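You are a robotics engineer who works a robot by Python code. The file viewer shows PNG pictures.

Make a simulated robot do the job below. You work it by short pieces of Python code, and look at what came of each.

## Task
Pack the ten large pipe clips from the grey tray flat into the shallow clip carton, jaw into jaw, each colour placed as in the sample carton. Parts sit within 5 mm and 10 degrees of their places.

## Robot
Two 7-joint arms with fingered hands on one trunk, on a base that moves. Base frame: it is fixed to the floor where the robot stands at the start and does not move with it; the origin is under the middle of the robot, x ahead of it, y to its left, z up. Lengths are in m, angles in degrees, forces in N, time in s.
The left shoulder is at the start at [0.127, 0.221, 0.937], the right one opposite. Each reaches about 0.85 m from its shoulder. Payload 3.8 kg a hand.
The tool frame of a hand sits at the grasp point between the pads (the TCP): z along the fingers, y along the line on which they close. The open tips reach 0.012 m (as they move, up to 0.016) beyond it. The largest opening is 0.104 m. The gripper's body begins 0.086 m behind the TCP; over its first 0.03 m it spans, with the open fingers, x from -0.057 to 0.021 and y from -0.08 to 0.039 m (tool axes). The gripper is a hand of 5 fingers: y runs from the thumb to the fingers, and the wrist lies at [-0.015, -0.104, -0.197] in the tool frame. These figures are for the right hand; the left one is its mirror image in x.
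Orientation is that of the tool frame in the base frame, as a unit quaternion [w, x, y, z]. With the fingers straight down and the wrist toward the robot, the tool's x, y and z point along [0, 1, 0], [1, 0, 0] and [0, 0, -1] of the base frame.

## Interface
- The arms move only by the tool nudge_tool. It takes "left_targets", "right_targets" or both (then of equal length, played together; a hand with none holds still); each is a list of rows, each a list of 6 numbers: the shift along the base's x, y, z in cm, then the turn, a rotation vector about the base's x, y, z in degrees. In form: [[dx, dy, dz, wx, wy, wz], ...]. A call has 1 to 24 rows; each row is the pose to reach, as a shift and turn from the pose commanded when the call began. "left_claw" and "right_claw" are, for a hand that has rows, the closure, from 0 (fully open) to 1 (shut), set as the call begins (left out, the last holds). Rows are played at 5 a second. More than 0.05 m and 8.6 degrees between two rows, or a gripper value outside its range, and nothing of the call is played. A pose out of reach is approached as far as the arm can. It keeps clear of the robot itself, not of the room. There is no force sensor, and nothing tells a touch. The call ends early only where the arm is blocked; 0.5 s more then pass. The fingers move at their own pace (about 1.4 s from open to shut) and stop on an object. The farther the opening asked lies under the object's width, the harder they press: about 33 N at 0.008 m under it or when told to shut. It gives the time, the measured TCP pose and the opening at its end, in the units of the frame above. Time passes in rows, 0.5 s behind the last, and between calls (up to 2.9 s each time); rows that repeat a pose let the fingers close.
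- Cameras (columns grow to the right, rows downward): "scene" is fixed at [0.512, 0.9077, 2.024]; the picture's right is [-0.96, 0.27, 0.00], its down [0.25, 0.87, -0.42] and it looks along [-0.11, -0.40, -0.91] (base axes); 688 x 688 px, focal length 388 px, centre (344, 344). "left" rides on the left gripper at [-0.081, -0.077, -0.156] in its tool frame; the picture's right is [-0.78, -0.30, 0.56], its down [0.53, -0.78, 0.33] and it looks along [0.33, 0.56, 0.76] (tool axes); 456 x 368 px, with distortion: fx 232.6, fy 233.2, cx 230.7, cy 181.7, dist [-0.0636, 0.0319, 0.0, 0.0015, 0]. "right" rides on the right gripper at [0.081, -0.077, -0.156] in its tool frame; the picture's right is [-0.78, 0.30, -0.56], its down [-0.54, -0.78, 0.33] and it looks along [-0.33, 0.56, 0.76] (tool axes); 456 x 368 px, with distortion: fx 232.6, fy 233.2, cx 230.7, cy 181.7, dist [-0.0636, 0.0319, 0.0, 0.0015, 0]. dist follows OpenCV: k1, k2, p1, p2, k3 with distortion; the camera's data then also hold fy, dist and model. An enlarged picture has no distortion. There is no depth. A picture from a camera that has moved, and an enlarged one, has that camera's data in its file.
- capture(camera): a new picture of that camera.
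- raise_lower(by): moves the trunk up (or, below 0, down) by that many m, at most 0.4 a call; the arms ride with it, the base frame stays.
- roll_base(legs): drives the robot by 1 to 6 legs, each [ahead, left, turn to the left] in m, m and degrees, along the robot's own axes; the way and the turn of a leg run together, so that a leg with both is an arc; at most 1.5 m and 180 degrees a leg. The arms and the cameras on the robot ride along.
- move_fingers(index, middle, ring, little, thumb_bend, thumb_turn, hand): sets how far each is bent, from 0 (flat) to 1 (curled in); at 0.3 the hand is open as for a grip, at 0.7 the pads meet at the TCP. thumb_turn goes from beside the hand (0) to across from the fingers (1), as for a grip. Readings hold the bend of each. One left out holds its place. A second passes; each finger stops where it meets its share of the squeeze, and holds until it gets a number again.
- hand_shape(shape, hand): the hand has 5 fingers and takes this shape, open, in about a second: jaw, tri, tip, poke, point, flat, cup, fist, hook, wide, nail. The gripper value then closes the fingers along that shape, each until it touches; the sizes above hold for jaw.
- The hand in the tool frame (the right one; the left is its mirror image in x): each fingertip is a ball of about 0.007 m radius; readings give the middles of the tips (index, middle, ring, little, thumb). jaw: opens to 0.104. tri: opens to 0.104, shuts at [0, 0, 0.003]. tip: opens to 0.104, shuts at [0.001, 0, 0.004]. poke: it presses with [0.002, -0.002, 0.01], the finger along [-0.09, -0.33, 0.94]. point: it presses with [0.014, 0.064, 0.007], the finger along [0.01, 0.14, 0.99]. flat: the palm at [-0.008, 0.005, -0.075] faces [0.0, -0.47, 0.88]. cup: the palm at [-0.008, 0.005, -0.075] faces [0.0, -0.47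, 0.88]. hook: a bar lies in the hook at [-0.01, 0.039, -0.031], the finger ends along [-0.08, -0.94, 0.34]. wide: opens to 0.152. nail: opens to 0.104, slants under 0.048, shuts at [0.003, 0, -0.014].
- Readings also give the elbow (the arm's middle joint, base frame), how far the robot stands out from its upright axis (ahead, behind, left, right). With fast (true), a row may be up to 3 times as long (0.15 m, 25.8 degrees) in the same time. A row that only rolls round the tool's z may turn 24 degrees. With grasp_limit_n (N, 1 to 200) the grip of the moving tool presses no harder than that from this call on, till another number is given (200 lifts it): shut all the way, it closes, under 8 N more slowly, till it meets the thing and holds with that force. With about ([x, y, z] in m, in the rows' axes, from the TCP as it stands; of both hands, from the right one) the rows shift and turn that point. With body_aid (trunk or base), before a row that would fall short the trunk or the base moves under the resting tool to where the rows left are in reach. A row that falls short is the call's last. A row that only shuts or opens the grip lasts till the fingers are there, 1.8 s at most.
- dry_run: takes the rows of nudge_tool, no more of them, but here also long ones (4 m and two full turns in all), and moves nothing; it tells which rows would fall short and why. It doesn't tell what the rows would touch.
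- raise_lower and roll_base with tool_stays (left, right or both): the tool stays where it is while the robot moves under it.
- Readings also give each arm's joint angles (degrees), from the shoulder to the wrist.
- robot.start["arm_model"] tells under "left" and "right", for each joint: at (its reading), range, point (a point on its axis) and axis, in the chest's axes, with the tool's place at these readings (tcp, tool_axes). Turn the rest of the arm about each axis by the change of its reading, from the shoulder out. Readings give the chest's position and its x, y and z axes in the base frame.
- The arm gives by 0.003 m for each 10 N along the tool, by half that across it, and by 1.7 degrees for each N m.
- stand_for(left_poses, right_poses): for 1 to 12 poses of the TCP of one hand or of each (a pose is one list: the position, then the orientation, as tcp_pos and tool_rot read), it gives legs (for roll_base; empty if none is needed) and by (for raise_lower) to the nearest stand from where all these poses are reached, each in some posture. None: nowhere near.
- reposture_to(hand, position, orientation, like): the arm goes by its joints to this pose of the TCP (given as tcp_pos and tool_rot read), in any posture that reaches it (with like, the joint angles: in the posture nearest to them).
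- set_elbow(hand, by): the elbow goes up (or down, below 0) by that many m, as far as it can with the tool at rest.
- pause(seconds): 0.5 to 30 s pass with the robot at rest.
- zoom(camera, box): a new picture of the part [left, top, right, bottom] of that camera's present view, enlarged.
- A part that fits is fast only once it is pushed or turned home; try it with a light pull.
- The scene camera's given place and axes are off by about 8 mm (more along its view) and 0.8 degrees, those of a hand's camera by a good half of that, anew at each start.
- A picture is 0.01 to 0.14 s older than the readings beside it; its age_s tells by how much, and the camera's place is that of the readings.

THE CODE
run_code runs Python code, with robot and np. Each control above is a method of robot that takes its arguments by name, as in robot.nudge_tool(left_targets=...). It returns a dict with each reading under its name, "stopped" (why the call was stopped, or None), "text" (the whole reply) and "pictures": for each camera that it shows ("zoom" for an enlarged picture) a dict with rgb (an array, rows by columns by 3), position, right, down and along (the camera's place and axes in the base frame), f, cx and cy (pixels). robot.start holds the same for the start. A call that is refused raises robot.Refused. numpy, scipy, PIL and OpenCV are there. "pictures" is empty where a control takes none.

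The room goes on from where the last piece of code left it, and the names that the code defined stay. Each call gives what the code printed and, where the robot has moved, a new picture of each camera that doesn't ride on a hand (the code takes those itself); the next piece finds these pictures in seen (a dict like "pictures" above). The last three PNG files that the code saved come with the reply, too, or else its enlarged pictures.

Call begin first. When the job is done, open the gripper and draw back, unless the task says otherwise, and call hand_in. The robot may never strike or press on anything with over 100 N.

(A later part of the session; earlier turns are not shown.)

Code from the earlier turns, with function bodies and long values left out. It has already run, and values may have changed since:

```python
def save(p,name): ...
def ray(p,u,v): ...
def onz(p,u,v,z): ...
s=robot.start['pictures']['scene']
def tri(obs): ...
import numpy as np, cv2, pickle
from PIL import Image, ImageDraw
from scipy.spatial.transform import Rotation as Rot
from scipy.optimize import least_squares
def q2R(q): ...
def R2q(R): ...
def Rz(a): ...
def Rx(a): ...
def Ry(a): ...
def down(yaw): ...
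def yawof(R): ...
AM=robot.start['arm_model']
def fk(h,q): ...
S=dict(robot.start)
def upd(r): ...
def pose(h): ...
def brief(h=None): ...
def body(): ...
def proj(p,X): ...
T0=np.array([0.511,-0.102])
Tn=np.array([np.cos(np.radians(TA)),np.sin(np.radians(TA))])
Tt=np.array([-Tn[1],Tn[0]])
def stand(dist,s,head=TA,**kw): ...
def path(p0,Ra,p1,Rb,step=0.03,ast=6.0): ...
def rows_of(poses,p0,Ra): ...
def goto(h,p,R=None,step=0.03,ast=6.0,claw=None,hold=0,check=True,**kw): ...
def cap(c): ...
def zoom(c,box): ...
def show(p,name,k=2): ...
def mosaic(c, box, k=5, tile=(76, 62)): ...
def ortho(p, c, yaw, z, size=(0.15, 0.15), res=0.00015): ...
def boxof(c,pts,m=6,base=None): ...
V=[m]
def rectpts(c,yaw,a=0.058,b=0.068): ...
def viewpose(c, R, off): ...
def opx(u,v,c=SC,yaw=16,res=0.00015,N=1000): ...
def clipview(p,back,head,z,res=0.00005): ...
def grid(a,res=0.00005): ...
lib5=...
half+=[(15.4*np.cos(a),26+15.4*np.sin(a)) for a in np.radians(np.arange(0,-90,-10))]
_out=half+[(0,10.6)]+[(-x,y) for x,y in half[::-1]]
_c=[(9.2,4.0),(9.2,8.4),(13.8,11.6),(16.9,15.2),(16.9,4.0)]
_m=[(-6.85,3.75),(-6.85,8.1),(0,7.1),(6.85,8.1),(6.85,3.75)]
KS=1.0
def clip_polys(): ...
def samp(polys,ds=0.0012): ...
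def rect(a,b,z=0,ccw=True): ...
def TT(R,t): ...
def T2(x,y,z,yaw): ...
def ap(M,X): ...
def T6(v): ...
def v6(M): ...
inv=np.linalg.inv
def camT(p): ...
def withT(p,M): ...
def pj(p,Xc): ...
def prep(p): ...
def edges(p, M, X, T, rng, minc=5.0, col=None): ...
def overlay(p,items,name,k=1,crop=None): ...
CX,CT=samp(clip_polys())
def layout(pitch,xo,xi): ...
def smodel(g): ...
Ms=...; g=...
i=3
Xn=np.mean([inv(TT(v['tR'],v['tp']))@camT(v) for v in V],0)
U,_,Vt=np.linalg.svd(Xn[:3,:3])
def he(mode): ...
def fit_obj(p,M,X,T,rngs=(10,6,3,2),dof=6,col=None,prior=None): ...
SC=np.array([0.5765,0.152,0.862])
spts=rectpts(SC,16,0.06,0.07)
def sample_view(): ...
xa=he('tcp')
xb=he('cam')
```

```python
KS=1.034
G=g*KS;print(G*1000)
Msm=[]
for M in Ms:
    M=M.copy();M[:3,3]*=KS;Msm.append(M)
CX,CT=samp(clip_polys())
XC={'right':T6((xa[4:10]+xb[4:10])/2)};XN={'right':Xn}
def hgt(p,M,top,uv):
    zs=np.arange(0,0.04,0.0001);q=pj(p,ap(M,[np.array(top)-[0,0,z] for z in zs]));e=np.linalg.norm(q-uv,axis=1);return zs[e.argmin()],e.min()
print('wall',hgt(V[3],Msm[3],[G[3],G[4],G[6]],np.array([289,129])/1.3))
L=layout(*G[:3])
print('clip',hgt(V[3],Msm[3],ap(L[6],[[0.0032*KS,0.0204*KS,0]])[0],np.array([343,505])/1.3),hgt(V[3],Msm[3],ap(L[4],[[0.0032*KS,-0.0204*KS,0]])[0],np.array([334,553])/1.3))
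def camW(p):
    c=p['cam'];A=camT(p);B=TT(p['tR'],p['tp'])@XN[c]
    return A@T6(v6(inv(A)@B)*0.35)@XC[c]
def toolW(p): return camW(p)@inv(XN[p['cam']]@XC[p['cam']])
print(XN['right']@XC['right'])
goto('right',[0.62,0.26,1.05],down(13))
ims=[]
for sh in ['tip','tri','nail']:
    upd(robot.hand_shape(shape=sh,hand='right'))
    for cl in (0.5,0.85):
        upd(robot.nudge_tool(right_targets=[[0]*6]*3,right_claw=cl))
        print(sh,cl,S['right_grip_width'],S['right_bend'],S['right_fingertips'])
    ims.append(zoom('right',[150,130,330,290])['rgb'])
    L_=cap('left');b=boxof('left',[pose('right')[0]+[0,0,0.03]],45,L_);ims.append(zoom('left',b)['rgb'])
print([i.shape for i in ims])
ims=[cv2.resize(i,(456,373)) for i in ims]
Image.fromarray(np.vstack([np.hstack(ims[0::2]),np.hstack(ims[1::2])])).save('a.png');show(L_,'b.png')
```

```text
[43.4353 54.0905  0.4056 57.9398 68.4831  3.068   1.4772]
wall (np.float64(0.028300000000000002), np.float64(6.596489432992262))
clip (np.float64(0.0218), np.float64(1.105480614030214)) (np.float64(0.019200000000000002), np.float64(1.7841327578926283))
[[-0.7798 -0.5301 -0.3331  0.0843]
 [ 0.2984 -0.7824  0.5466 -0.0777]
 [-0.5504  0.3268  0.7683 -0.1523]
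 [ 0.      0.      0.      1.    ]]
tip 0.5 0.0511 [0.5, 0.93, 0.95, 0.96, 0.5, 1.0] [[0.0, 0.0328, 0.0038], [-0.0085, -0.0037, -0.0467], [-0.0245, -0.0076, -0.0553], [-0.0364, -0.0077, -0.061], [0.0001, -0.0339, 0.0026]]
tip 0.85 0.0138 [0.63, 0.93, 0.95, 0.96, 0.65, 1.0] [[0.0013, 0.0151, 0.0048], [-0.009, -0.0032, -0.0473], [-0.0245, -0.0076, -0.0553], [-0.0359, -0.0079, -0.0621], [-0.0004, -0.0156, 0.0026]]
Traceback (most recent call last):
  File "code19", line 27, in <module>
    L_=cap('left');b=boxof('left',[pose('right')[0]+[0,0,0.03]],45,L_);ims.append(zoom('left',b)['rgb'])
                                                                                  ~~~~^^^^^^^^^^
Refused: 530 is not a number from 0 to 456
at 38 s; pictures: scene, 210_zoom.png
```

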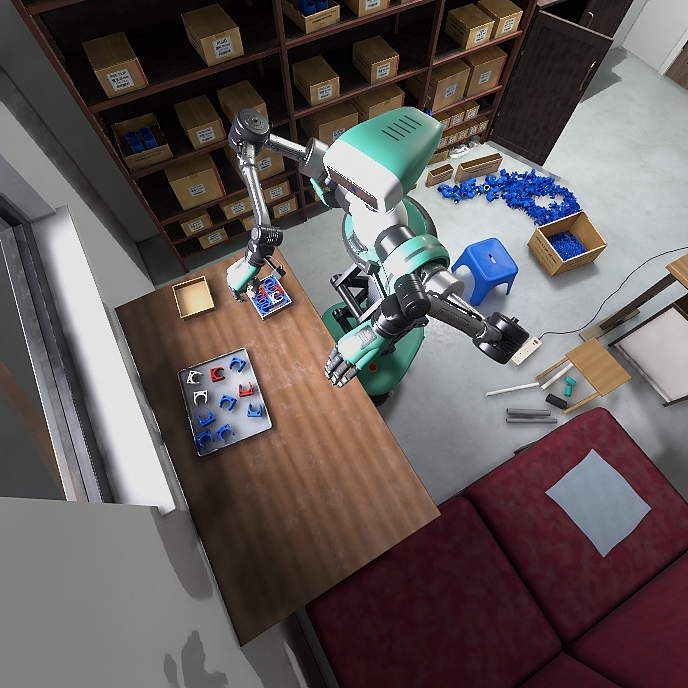

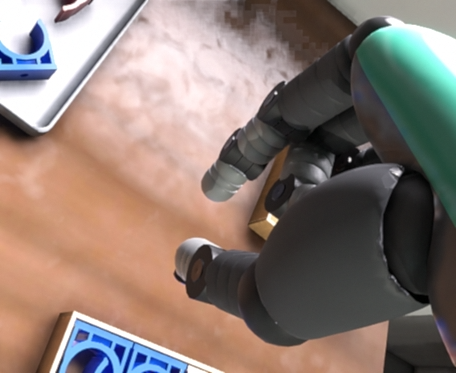

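```python
def chestT(): return TT(np.array(S['chest axes']).T,S['chest position'])
def ik(h,C,p,R,q0,lam=0.3,it=60,margin=4):
    lo,hi=np.array(AM[h]['range']).T;lo=lo+margin;hi=hi-margin;q=np.clip(np.array(q0,float),lo,hi)
    Mi=inv(C)@TT(R,p)
    for _ in range(it):
        t,Rr,pts,ax=fk(h,q);e=np.r_[Mi[:3,3]-t,0.2*Rot.from_matrix(Mi[:3,:3]@Rr.T).as_rotvec()]
        if np.linalg.norm(e)<5e-4: break
        J=np.vstack([np.cross(ax,t-pts).T,0.2*ax.T])
        for _ in range(2):
            dq=np.degrees(J.T@np.linalg.solve(J@J.T+1e-4*np.eye(6),e));b=((q<=lo)&(dq<0))|((q>=hi)&(dq>0))
            if not b.any(): break
            J[:,b]=0
        q=np.clip(q+dq*min(1,15/max(np.abs(dq).max(),1e-9)),lo,hi)
    return q,np.linalg.norm(e),ap(C,pts[3:4])[0]
print(ap(chestT(),[fk('right',S['right_joint angles'])[0]]),pose('right')[0])
def chest_at(dist,s,head,lvl):
    x,z,pt={0:(0.0906,0.9528,24.5),1:(0.0512,1.0496,16),2:(0.0177,1.1357,9.3)}[lvl]
    gq=T0-dist*Tn+s*Tt;return T2(*gq,0,head)@TT(Ry(pt),[x,0,z])
def yrange(h,C,p,q0,y0=13):
    q,e,el=ik(h,C,p,down(y0),q0,it=150)
    if e>1e-3: return None
    out=[]
    for sg in (-1,1):
        qq=q;y=y0
        while abs(y)<200:
            q2,e,el=ik(h,C,p,down(y+sg*10),qq)
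            if e>1e-3 or el[2]<0.93: break
            qq=q2;y+=sg*10
        out.append(y)
    return out
qa=[110,55,-90,120,-110,80,-100];qb=[110,55,-90,120,70,-80,80]
for dist,s_,lvl in [(0.27,0.33,2),(0.27,0.33,1),(0.27,0.45,1),(0.27,0.55,1),(0.27,0.7,1)]:
    C=chest_at(dist,s_,13,lvl)
    print(dist,s_,lvl)
    for nm,pt in dict(carton=[0.83,0.08,0.86],mid=[0.70,0.24,0.86],traynear=[0.72,0.42,0.86],trayc=[0.79,0.47,0.86],far=[0.87,0.57,0.86],white=[0.88,0.38,0.86]).items():
        print('  ',nm,'R',yrange('right',C,pt,qa),yrange('right',C,pt,qb),'L',yrange('left',C,pt,[110,55,90,120,110,-80,10]))
```

```text
[[0.6202 0.261  1.0491]] [0.6215 0.2615 1.0481]
0.27 0.33 2
   carton R [-107, 33] [-107, 113] L None
   mid R [-207, 63] [-107, 203] L None
   traynear R [-17, 63] [-17, 103] L [13, 13]
   trayc R None None L None
   far R None None L [3, 43]
   white R None None L [-27, 43]
0.27 0.33 1
   carton R [-117, 33] [-117, 143] L None
   mid R [-207, 63] [-107, 203] L [13, 13]
   traynear R [-27, 63] [-27, 123] L [13, 13]
   trayc R [13, 53] [13, 73] L [13, 13]
   far R None None L [-27, 73]
   white R [-7, 33] [-7, 63] L [13, 13]
0.27 0.45 1
   carton R [-127, 23] [-127, 123] L None
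   mid R [-207, 53] [-107, 203] L None
   traynear R [-87, 63] [-87, 153] L [13, 13]
   trayc R [-37, 53] [-37, 103] L [13, 13]
   far R None None L [-27, 53]
   white R [-37, 33] [-37, 73] L [-27, 23]
0.27 0.55 1
   carton R [-127, 13] [-127, 93] L None
   mid R [-207, 33] [-117, 203] L None
   traynear R [-117, 53] [-117, 173] L [13, 13]
   trayc R [-67, 43] [-67, 113] L [13, 13]
   far R [13, 23] [13, 33] L [-27, 33]
   white R [-57, 33] [-57, 73] L None
0.27 0.7 1
   carton R None [-97, 33] L None
   mid R [-157, 13] [-137, 163] L None
   traynear R [-137, 33] [-127, 173] L None
   trayc R [-97, 33] [-97, 113] L None
   far R [-27, 23] [-27, 53] L None
   white R [-67, 13] [-67, 63] L None
at 38 s; pictures: none, as the robot has not moved
```

```python
XN['left']=inv(TT(*pose('left')[::-1]))@camT(cap('left'));XC['left']=np.eye(4)
RL=Rz(13)@Rx(-30)@down(-90)
camL=pose('right')[0]+np.r_[0.33*Tt,0.05]
pL=camL-RL@XN['left'][:3,3];print(pL)
p0,Ra=pose('left')
print(robot.dry_run(left_targets=rows_of(path(p0,Ra,pL,RL,0.05,8),p0,Ra))['text'])
for q0 in ([110,55,90,120,110,-80,10],[110,55,-90,120,110,-80,10],S['left_joint angles']):
    print(ik('left',chestT(),pL,RL,q0,it=200))
```

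```text
[0.6595 0.4598 1.0031]
left hand would fall short: row 12 (row 12: joint 1, 5 at its end (1 is at the shoulder); short by 0.03 m and 7.0 degrees; another posture of the arm reaches the last pose; with body_aid the robot looks for a place from which the rows are in reach)
left fingertips at the last pose, as now bent (base frame): [[0.665, 0.408, 1.03], [0.682, 0.41, 1.029], [0.698, 0.415, 1.033], [0.71, 0.43, 1.048], [0.648, 0.508, 0.972]]
(array([  59.0442,   21.8839,   -3.7964,   66.9848,   90.7723, -105.5816,  -65.9439]), np.float64(9.6498793026375e-05), array([0.3481, 0.5391, 0.9935]))
(array([ 86.9946,  50.2973, -74.8382,  66.9552, 146.4676, -77.2966, -81.1587]), np.float64(1.0603278729582483e-05), array([0.3029, 0.6305, 1.1093]))
(array([ 64.3928,  37.5994, -29.6713,  67.0979, 114.6172, -91.2674, -69.1359]), np.float64(0.0004371211502925144), array([0.3196, 0.5935, 1.0298]))
at 38 s; pictures: scene
```

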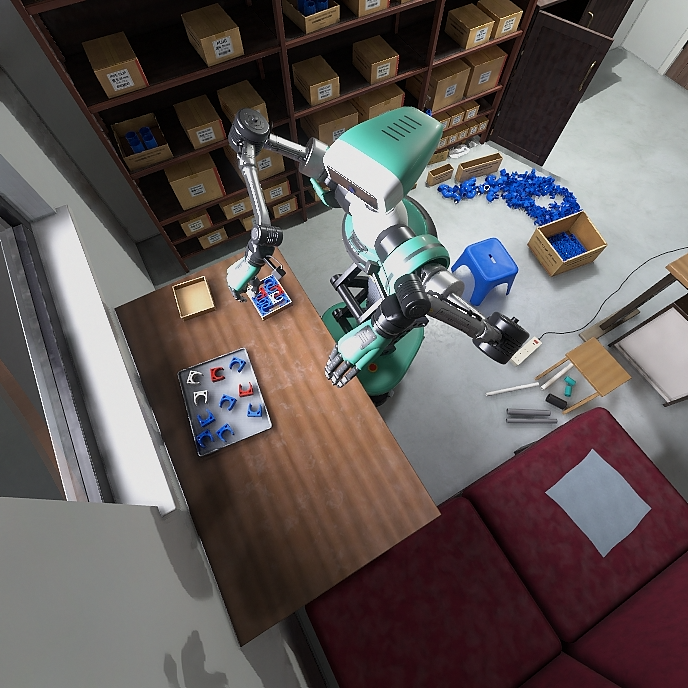

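```python
RL=Rz(13)@Rx(-25)@down(-70)
camL=pose('right')[0]+np.r_[0.32*Tt,0.05]
pL=camL-RL@XN['left'][:3,3];print(pL)
goto('left',pL,RL);brief('left')
L_=cap('left');show(L_,'b.png');print(proj(L_,[pose('right')[0]]))
```

```text
[0.6744 0.4924 0.977 ]
Traceback (most recent call last):
  File "code22", line 5, in <module>
    goto('left',pL,RL);brief('left')
    ~~~~^^^^^^^^^^^^^^
RuntimeError: left hand would fall short: row 14 (row 14: joint 1, 5 at its end (1 is at the shoulder); short by 0.008 m and 2.0 degrees; another posture of the arm reaches the last pose; with body_aid the robot looks for a place from which the rows are in reach)
left fingertips at the last pose, as now bent (base frame): [[0.7, 0.444, 0.998], [0.715, 0.452, 0.995], [0.73, 0.461, 0.997], [0.739, 0.479, 1.011], [0.644, 0.536, 0.952]]
at 38 s; pictures: scene
```

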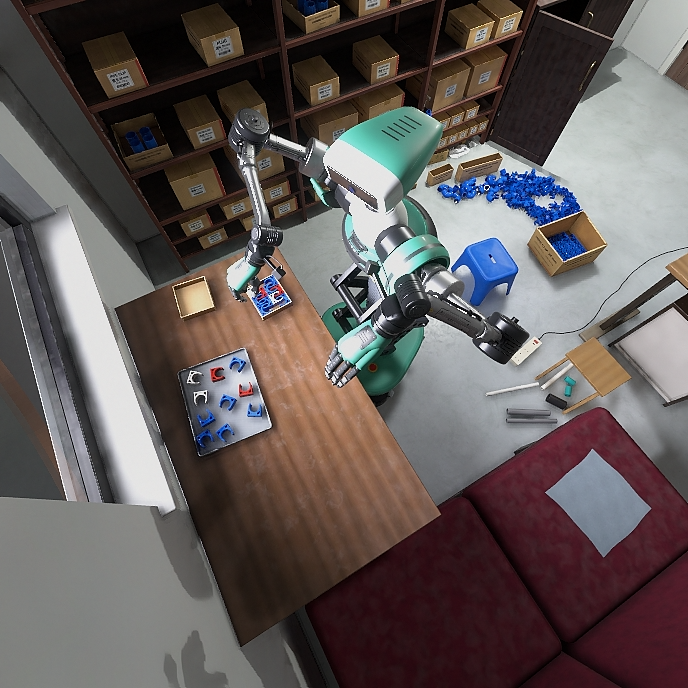

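```python
goto('right',[0.60,0.24,1.13],down(13))
RL=Rz(13)@Rx(-28)@down(-80)
camL=pose('right')[0]+np.r_[0.33*Tt,0.05]
pL=camL-RL@XN['left'][:3,3];print(pL)
q,e,el=ik('left',chestT(),pL,RL,[64,37,-30,67,115,-91,-69],it=200);print(q,e,el)
r=upd(robot.reposture_to(hand='left',position=list(map(float,pL)),orientation=R2q(RL),like=[float(x) for x in q]));brief()
L_=cap('left');show(L_,'b.png');print(proj(L_,[pose('right')[0]]))
```

```text
[0.647  0.4563 1.075 ]
[ 68.1244  42.635  -28.7713  77.4603 114.0967 -87.1173 -49.7627] 7.68794021434928e-06 [0.309  0.6117 1.051 ]
left [0.6477 0.4564 1.0746] yaw -65.7 z [ 0.1046 -0.4543 -0.8847] w 0.1038 q [69.2, 43.8, -30.7, 77.8, 115.5, -86.2, -49.7] elb [0.3072, 0.6174, 1.0517]
right [0.6007 0.239  1.1322] yaw 12.6 z [-0.0003  0.0028 -1.    ] w 0.0137 q [141.5, 31.6, -100.8, 111.4, -88.1, 81.3, -100.2] elb [0.4757, -0.1267, 1.3156]
[[285.9218  50.3337]]
at 42 s; pictures: scene, b.png
```

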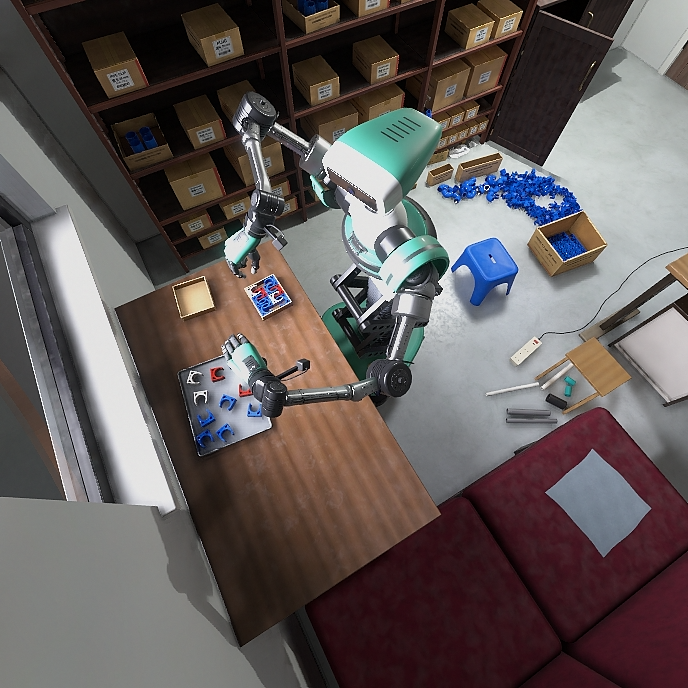

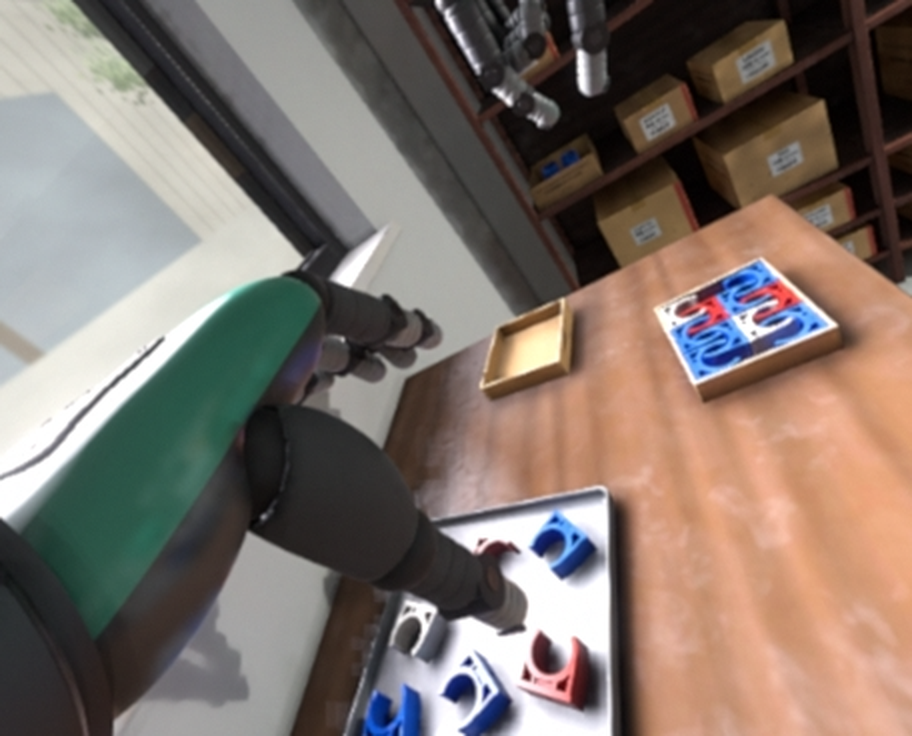

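```python
def sideview(p,M,size=(0.11,0.09),res=0.0002):
    W,H=int(size[0]/res),int(size[1]/res)
    u,v=np.meshgrid((np.arange(W)-W/2)*res,(np.arange(H)-H*0.75)*res)
    X=ap(M,np.c_[0*u.ravel(),-u.ravel(),v.ravel()]);q=proj(p,X).astype(np.float32).reshape(H,W,2)
    im=Image.fromarray(cv2.remap(p['rgb'],q[...,0],q[...,1],cv2.INTER_CUBIC));d=ImageDraw.Draw(im)
    for t in (S['right_fingertips'][0],S['right_fingertips'][4]):
        a,b=W/2-t[1]/res,H*0.75+t[2]/res;r=0.007/res;d.ellipse([a-r,b-r,a+r,b+r],outline='lime')
    d.line([(0,H*.75),(W,H*.75)],fill='red');d.line([(W/2,0),(W/2,H)],fill='red')
    return np.array(im)
goto('right',[0.60,0.24,1.11],down(13))
ims=[]
for sh,cl in [('tip',0.88),('tip',0.6),('nail',0.88),('nail',0.6),('tri',0.88),('tri',0.6)]:
    if S['right_shape']!=sh: upd(robot.hand_shape(shape=sh,hand='right'))
    upd(robot.nudge_tool(right_targets=[[0]*6]*3,right_claw=cl))
    print(sh,cl,S['right_grip_width'],S['right_bend'],S['right_fingertips'])
    m=mosaic('left',[235,0,345,95]);ims.append(sideview(m,TT(*pose('right')[::-1])))
Image.fromarray(np.vstack([np.hstack(ims[0::2]),np.hstack(ims[1::2])])).save('a.png')
```

```text
tip 0.88 0.0115 [0.64, 0.93, 0.95, 0.96, 0.65, 1.0] [[0.0007, 0.0129, 0.0034], [-0.009, -0.0032, -0.0473], [-0.0245, -0.0076, -0.0553], [-0.0359, -0.0079, -0.0621], [0.0, -0.0133, 0.0035]]
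tip 0.6 0.0376 [0.53, 0.93, 0.95, 0.96, 0.55, 1.0] [[0.0007, 0.0282, 0.0046], [-0.009, -0.0032, -0.0473], [-0.0245, -0.0076, -0.0553], [-0.0359, -0.0079, -0.0621], [0.0, -0.0293, 0.003]]
nail 0.88 0.0128 [0.73, 0.93, 0.95, 0.96, 0.5, 1.0] [[0.0034, 0.0133, -0.0144], [-0.0091, -0.004, -0.0468], [-0.0242, -0.007, -0.0554], [-0.0364, -0.008, -0.0625], [0.0035, -0.014, -0.0147]]
nail 0.6 0.0407 [0.64, 0.93, 0.95, 0.96, 0.43, 1.0] [[0.0012, 0.0281, -0.015], [-0.0091, -0.004, -0.0468], [-0.0242, -0.007, -0.0554], [-0.0364, -0.008, -0.0625], [0.0014, -0.0281, -0.0133]]
tri 0.88 0.0117 [0.66, 0.66, 0.95, 0.96, 0.65, 1.0] [[0.0096, 0.0129, 0.0043], [-0.0092, 0.0127, 0.0029], [-0.0249, -0.0068, -0.0556], [-0.0364, -0.008, -0.0625], [0.0002, -0.0135, 0.003]]
tri 0.6 0.0411 [0.54, 0.55, 0.95, 0.96, 0.55, 1.0] [[0.0089, 0.0273, 0.0034], [-0.0085, 0.0267, 0.0044], [-0.0249, -0.0068, -0.0556], [-0.0364, -0.008, -0.0625], [-0.0006, -0.0291, 0.0028]]
at 54 s; pictures: scene, a.png
```

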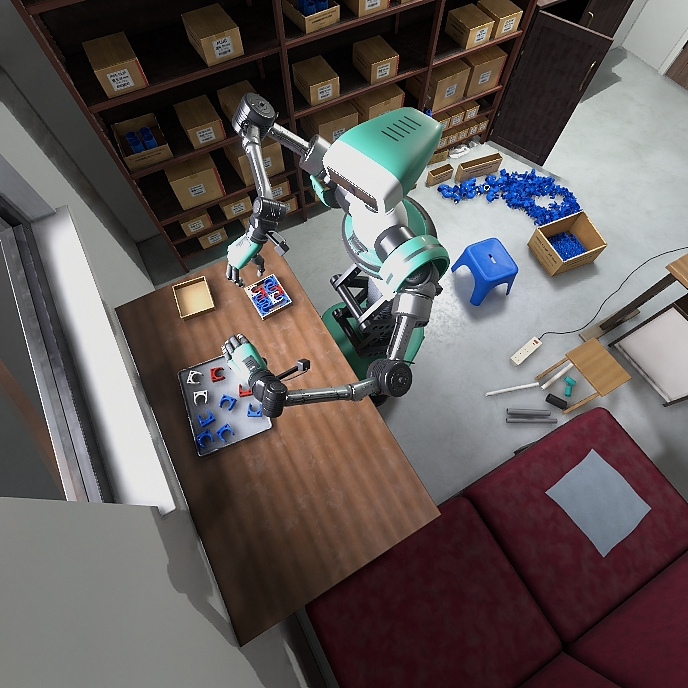

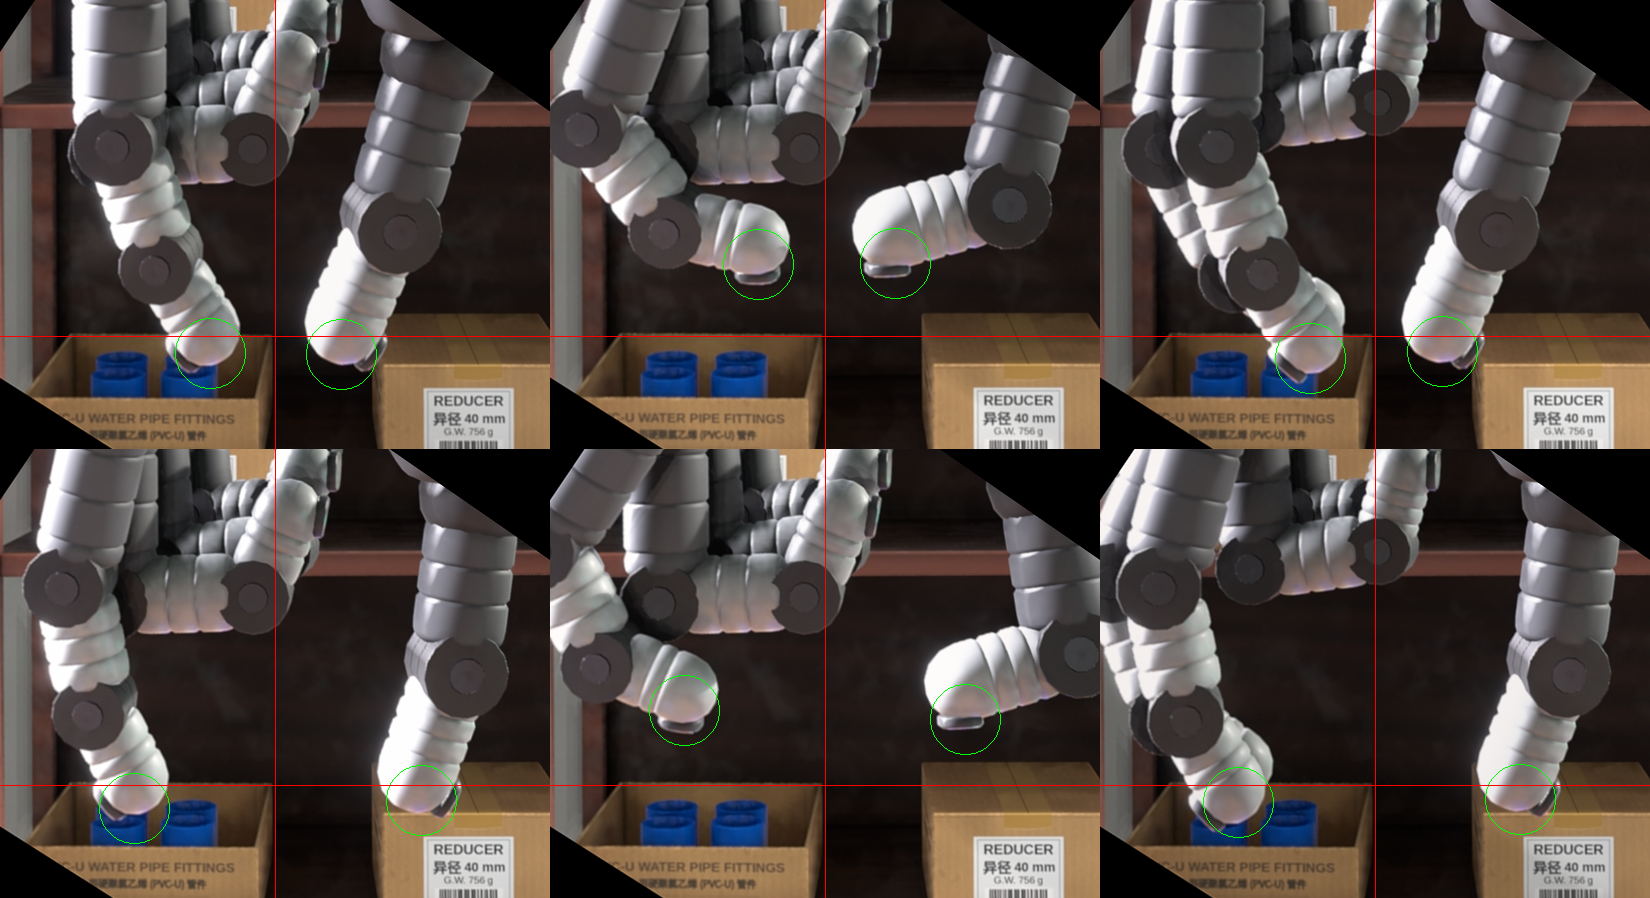

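```python
print('sofa',[onz(s,u,v,0.42).round(2) for u,v in [(445,503),(603,408),(688,470)]],'stool',[onz(s,u,v,0.28).round(2) for u,v in [(465,245),(490,282),(518,268)]])
x,y,h=S['robot x, y, heading']
pk=ap(T2(x,y,0,h),[[0.40,0.42,1.17]])[0]
goto('left',pose('left')[0]+[0,0.02,0.06],down(-40));goto('left',pk,down(0));brief('left')
upd(robot.hand_shape(shape='tip',hand='right'))
pr=np.array([0.66,0.10,1.16])
goto('right',pr,down(13),claw=0.75)
q,e,el=ik('right',chestT(),pr,down(13),[110,55,-90,120,80,-80,70],it=200);print(q,e,el)
try:
    r=upd(robot.reposture_to(hand='right',position=list(map(float,pr)),orientation=R2q(down(13)),like=[float(x) for x in q]))
except robot.Refused as e: print(e)
brief();body()
```

```text
sofa [array([0.12, 0.95, 0.42]), array([-0.66,  0.79,  0.42]), array([-0.85,  1.1 ,  0.42])] stool [array([-0.52, -0.26,  0.28]), array([-0.55,  0.  ,  0.28]), array([-0.74, -0.04,  0.28])]
left [0.4499 0.6538 1.1707] yaw 0.1 z [-0.0071 -0.0014 -1.    ] w 0.1038 q [80.0, 94.1, -31.7, 107.7, 102.0, -90.7, 5.0] elb [0.0898, 0.6657, 1.1648]
[124.7016  55.1179 -81.9008 112.829   84.0041 -91.8807  57.4222] 4.2433250284554406e-06 [ 0.4681 -0.2271  1.2297]
left [0.4486 0.6531 1.1698] yaw 0.1 z [-0.0071 -0.0014 -1.    ] w 0.1038 q [82.8, 94.0, -34.6, 107.9, 101.8, -90.7, 5.1] elb [0.0876, 0.6677, 1.1652]
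right [0.6595 0.1002 1.1587] yaw 13.1 z [-0.0003  0.0028 -1.    ] w 0.0247 q [121.9, 55.3, -78.3, 113.2, 83.0, -93.5, 57.3] elb [0.4695, -0.2253, 1.2215]
{'clock': 67.4, 'robot x, y, heading': [0.1547, 0.1526, 13.2], 'stands out': [0.527, 0.344, 0.574, 0.515], 'chest position': [0.1655, 0.1584, 1.1463], 'chest axes': [[0.9624, 0.2277, -0.148], [-0.2302, 0.9731, -0.0001], [0.144, 0.0341, 0.989]], 'trunk travel left (down, up)': [-0.219, 0.237]}
at 67 s; pictures: scene
```

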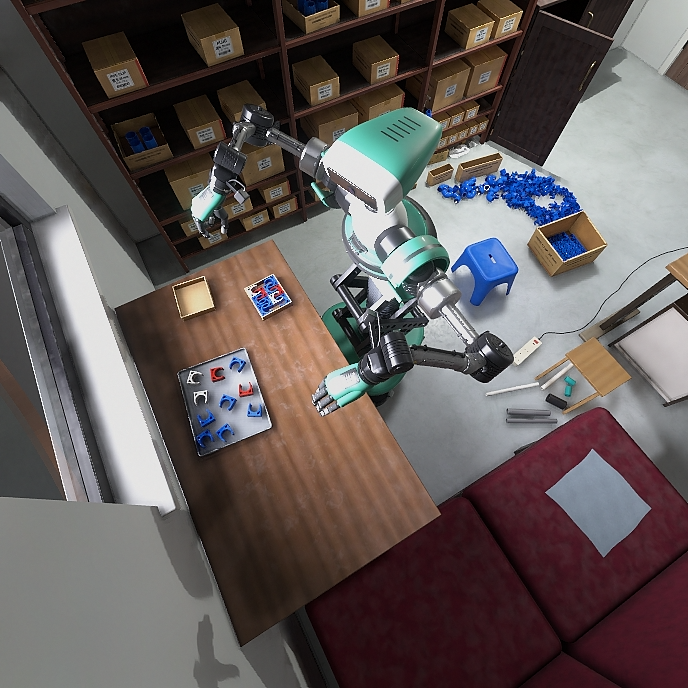

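```python
upd(robot.raise_lower(by=-0.085));stand(0.28,0.55);brief();body()
goto('right',[0.76,0.42,1.0],down(13),hold=2);brief('right')
p=cap('right');show(p,'a.png')
```

```text
stand dist 0.281 s 0.557 head 13.2
left [0.406  0.874  1.0852] yaw 0.0 z [-0.0071  0.0014 -1.    ] w 0.1038 q [76.2, 106.4, -23.4, 111.1, 112.3, -85.0, 2.6] elb [0.03, 0.8779, 1.1003]
right [0.6189 0.3214 1.075 ] yaw 13.1 z [ 0.0016 -0.0012 -1.    ] w 0.0247 q [102.7, 46.9, -43.3, 117.8, 72.1, -114.7, 56.2] elb [0.4994, 0.0373, 1.0526]
{'clock': 71.4, 'robot x, y, heading': [0.1117, 0.3773, 13.2], 'stands out': [0.528, 0.352, 0.571, 0.499], 'chest position': [0.1563, 0.3873, 1.0535], 'chest axes': [[0.9372, 0.2237, -0.2676], [-0.232, 0.9727, 0.0004], [0.2604, 0.0617, 0.9635]], 'trunk travel left (down, up)': [-0.134, 0.322]}
right [0.7612 0.4208 0.9979] yaw 13.1 z [ 0.0003 -0.0028 -1.    ] w 0.0247 q [105.9, 32.0, -65.9, 87.9, 59.5, -91.5, 49.1] elb [0.5274, 0.1126, 1.0589]
at 73 s; pictures: scene, a.png
```

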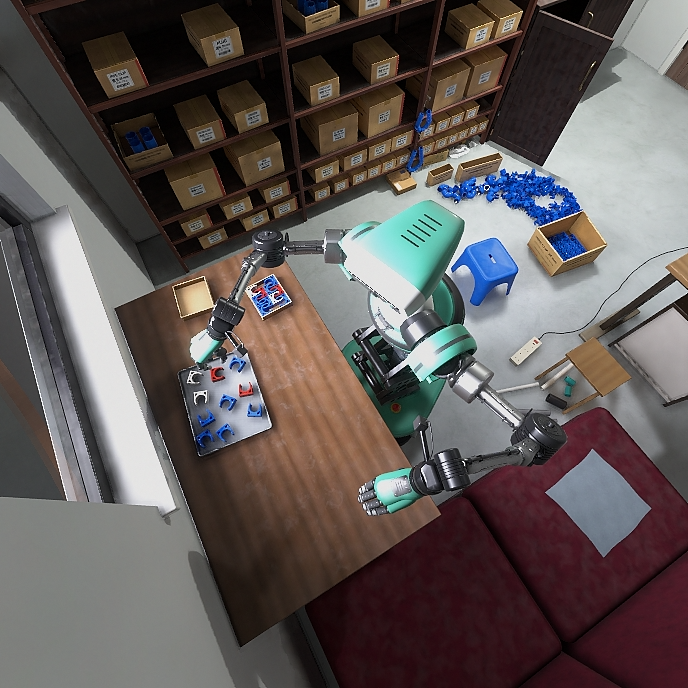

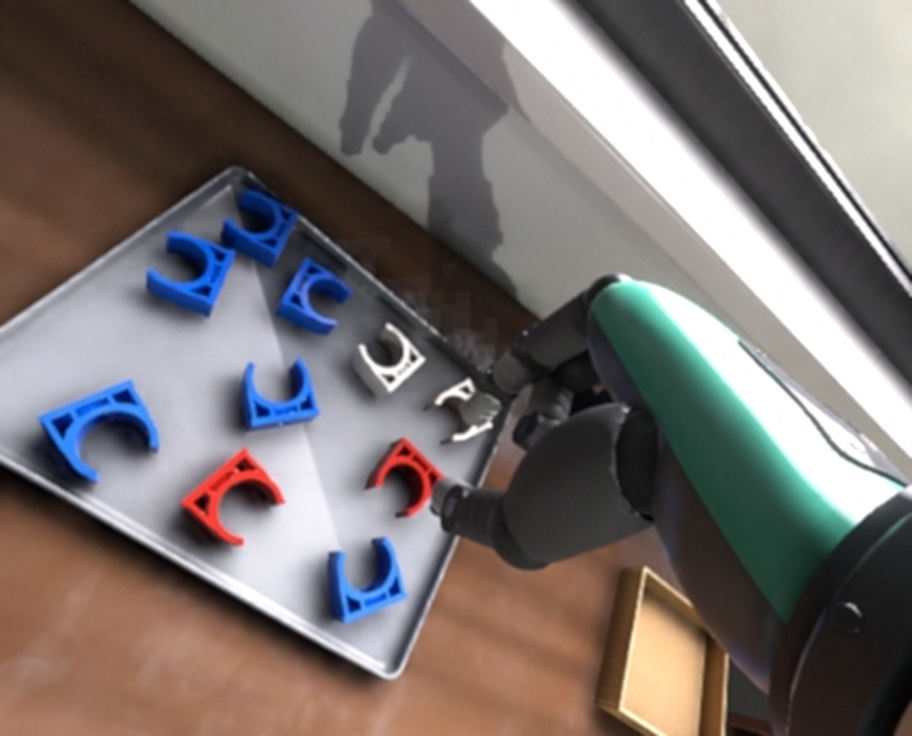

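```python
mt=mosaic('right',[12,85,262,320])
def cal(p): return withT(p,camW(p))
TC=(0.79,0.47)
ot=ortho(cal(mt),TC,0,0.861,size=(0.33,0.27),res=0.0003);Image.fromarray(ot).save('a.png');show(mt,'b.png',1)
```

```text
at 73 s; pictures: a.png, b.png
```

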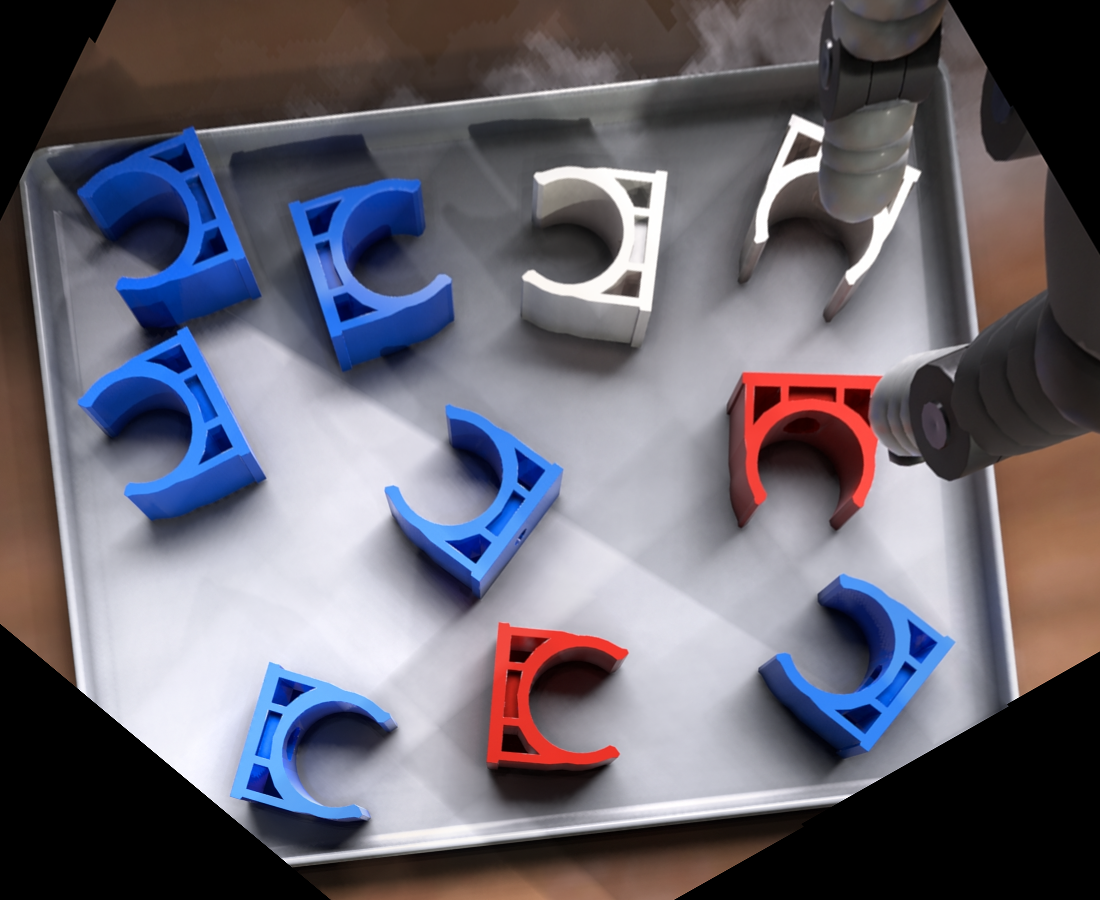

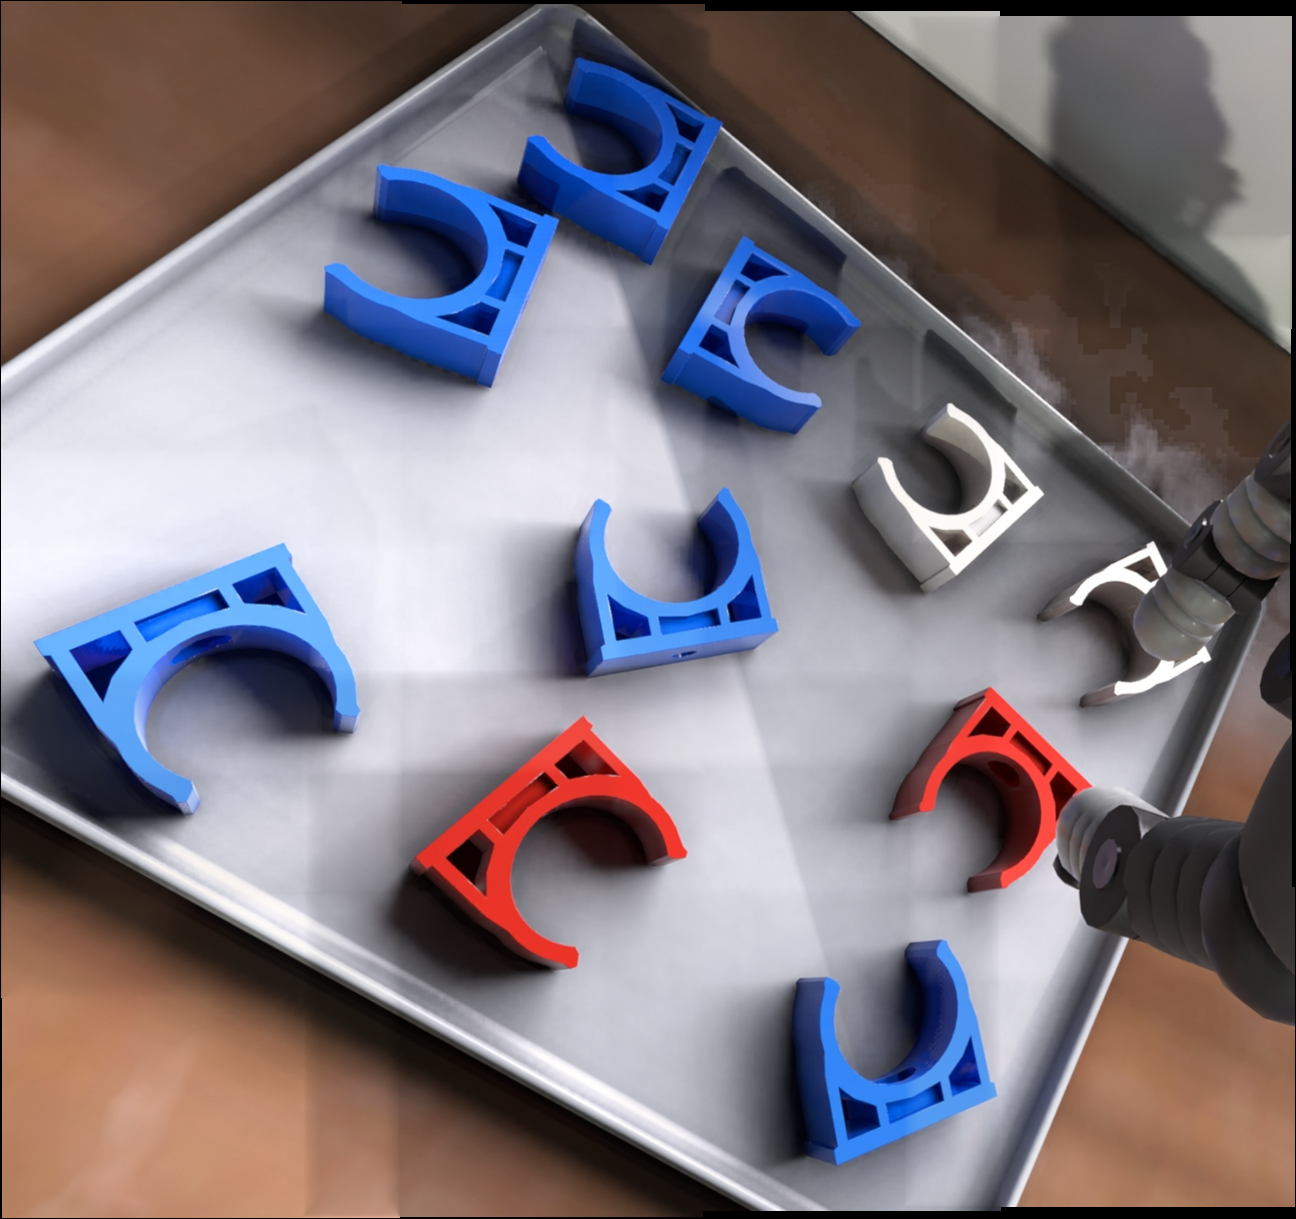

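```python
def topcol(p,M):
    pts=np.array([(0.002,y,0) for y in np.linspace(-.018,.018,9)]+[(x,s*.0187,0) for x in (.006,.012,.018) for s in (-1,1)]+[(.027,s*.0176,0) for s in (-1,1)])
    q=pj(p,ap(M,pts)).round().astype(int);H,W=p['rgb'].shape[:2];q=q[(q[:,0]>=0)&(q[:,0]<W)&(q[:,1]>=0)&(q[:,1]<H)]
    return np.median(p['rgb'][q[:,1],q[:,0]].astype(float),0)
def desc(W): return '%s yaw %.2f tilt(x,y) %s'%(W[:3,3].round(4),np.degrees(np.arctan2(W[1,0],W[0,0])),Rot.from_matrix(W[:3,:3]).as_euler('xyz',degrees=True)[:2].round(1))
def hd(W): return np.degrees(np.arctan2(W[1,0],W[0,0]))
def fit_clip(p,W,dof=4,rngs=(12,8,5,3,2),C=None):
    C=camW(p) if C is None else C;M=inv(C)@W
    M,ok=fit_obj(p,M,CX,CT,rngs[:2],dof=3,col=topcol(p,M))
    M,ok=fit_obj(p,M,CX,CT,rngs[1:],dof=dof,col=topcol(p,M))
    return C@M,ok
def tpx(u,v): return np.array([TC[0]-(v-450)*0.0003,TC[1]-(u-550)*0.0003])
init={'b1':((954,641),(867,750)),'r2':((488,766),(500,623)),'b2':((231,796),(271,662)),'b3':((563,468),(476,577)),'r1':((744,373),(883,376)),
'w1':((794,115),(921,174)),'w2':((667,172),(649,311)),'b4':((332,337),(290,204)),'b5':((192,127),(245,258)),'b6':((187,327),(249,451))}
CL={}
for k,(a,b) in init.items():
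    a,b=tpx(*a),tpx(*b);d=b-a;hh=np.degrees(np.arctan2(d[1],d[0]))-90
    W,ok=fit_clip(mt,T2(*(a+b)/2,0.861,hh));CL[k]=W;print(k,desc(W),round(ok,2))
C=camW(mt)
def clip3(h=0.02):
    P=clip_polys();return P+[P[0]-[0,0,h]]
overlay(mt,[(inv(C)@W,clip3(),'lime') for W in CL.values()],'a.png',1.2)
```

```text
b1 [0.716  0.3612 0.8605] yaw 51.49 tilt(x,y) [-0.  0.] 0.98
r2 [0.7175 0.4872 0.8605] yaw -94.99 tilt(x,y) [0. 0.] 0.95
b2 [0.7063 0.5603 0.8607] yaw -106.44 tilt(x,y) [ 0. -0.] 0.94
b3 [0.7675 0.4785 0.8606] yaw 53.32 tilt(x,y) [-0.  0.] 0.94
r1 [0.8128 0.3911 0.861 ] yaw 178.43 tilt(x,y) [0. 0.] 0.89
w1 [0.8818 0.3781 0.8615] yaw 155.97 tilt(x,y) [0. 0.] 0.65
w2 [0.8524 0.4372 0.8611] yaw 83.29 tilt(x,y) [-0.  0.] 0.99
b4 [0.8435 0.542  0.8613] yaw -72.18 tilt(x,y) [0. 0.] 0.93
b5 [0.867  0.5689 0.8618] yaw 111.95 tilt(x,y) [0. 0.] 0.98
b6 [0.8084 0.5694 0.8607] yaw 117.00 tilt(x,y) [0. 0.] 0.97
at 73 s; pictures: a.png
```

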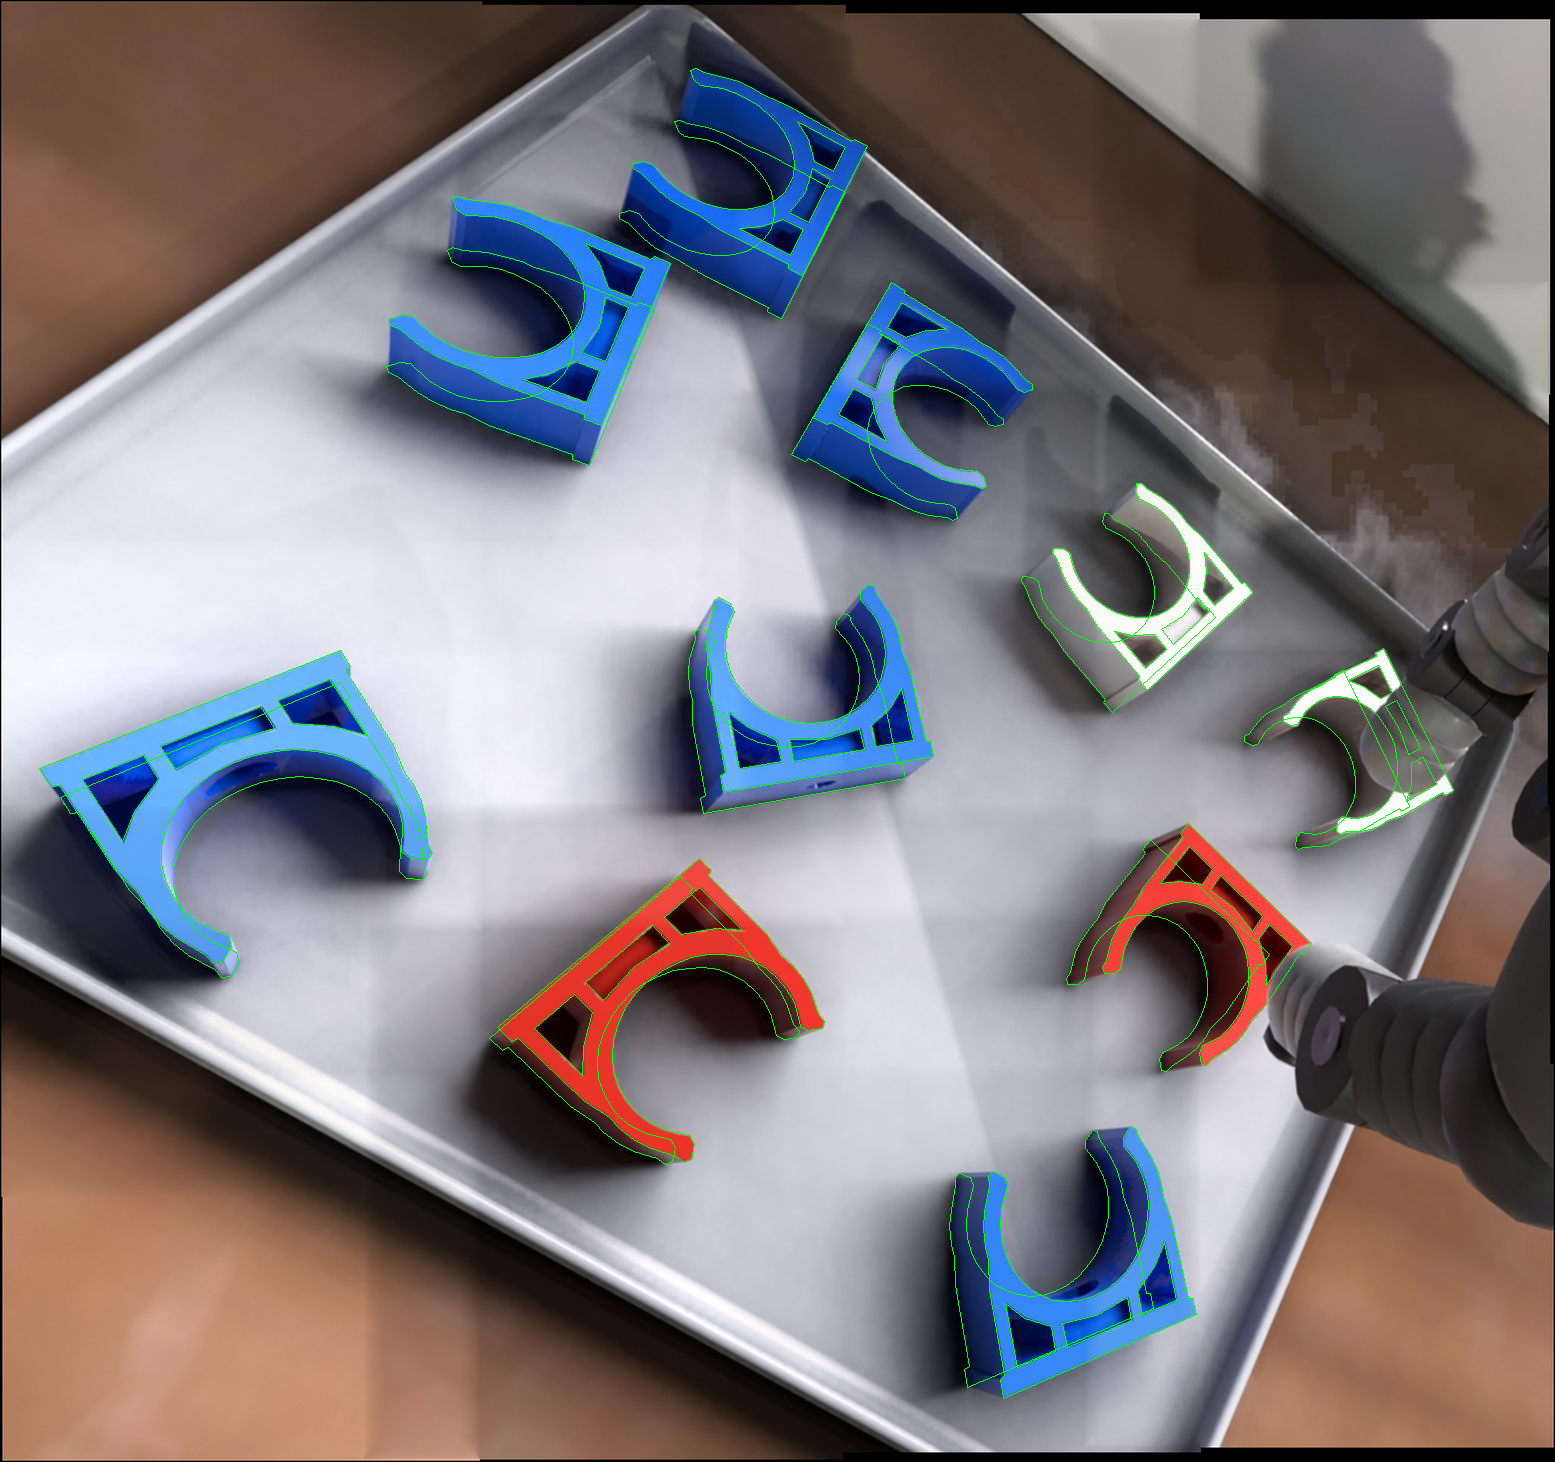

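```python
CH=0.020
goto('right',[0.80,0.2,1.0],down(6.5));goto('right',[0.85,0.05,0.94],down(6.5),hold=2);brief('right')
KW=T2(0.822,0.078,0.8625,6.5)
def rimpts(g_=None):
    a,b,th=(G[3],G[4],G[5]) if g_ is None else g_
    Xs=[];Ts=[]
    for P in [rect(a,b),rect(a-th,b-th,0,False)]:
        for p0,p1 in zip(P,np.roll(P,-1,0)):
            f=np.linspace(.04,.96,70)[:,None];Xs.append(p0+(p1-p0)*f);Ts.append(np.tile((p1-p0)/np.linalg.norm(p1-p0),(70,1)))
    return np.vstack(Xs),np.vstack(Ts)
RX,RT=rimpts();RIM=[rect(G[3],G[4]),rect(G[3]-G[5],G[4]-G[5])]
mk=mosaic('right',boxof('right',ap(KW,rect(.07,.08)),6))
Image.fromarray(ortho(cal(mk),KW[:2,3],6.5,0.8625,size=(0.18,0.16),res=0.0002)).save('a.png');show(mk,'b.png',1)
```

```text
right [0.8504 0.0481 0.9399] yaw 6.6 z [ 0.006  -0.0053 -1.    ] w 0.0247 q [95.7, 66.9, -59.6, 72.5, 73.1, -72.4, 9.6] elb [0.4393, -0.0393, 1.0311]
at 77 s; pictures: scene, a.png, b.png
```

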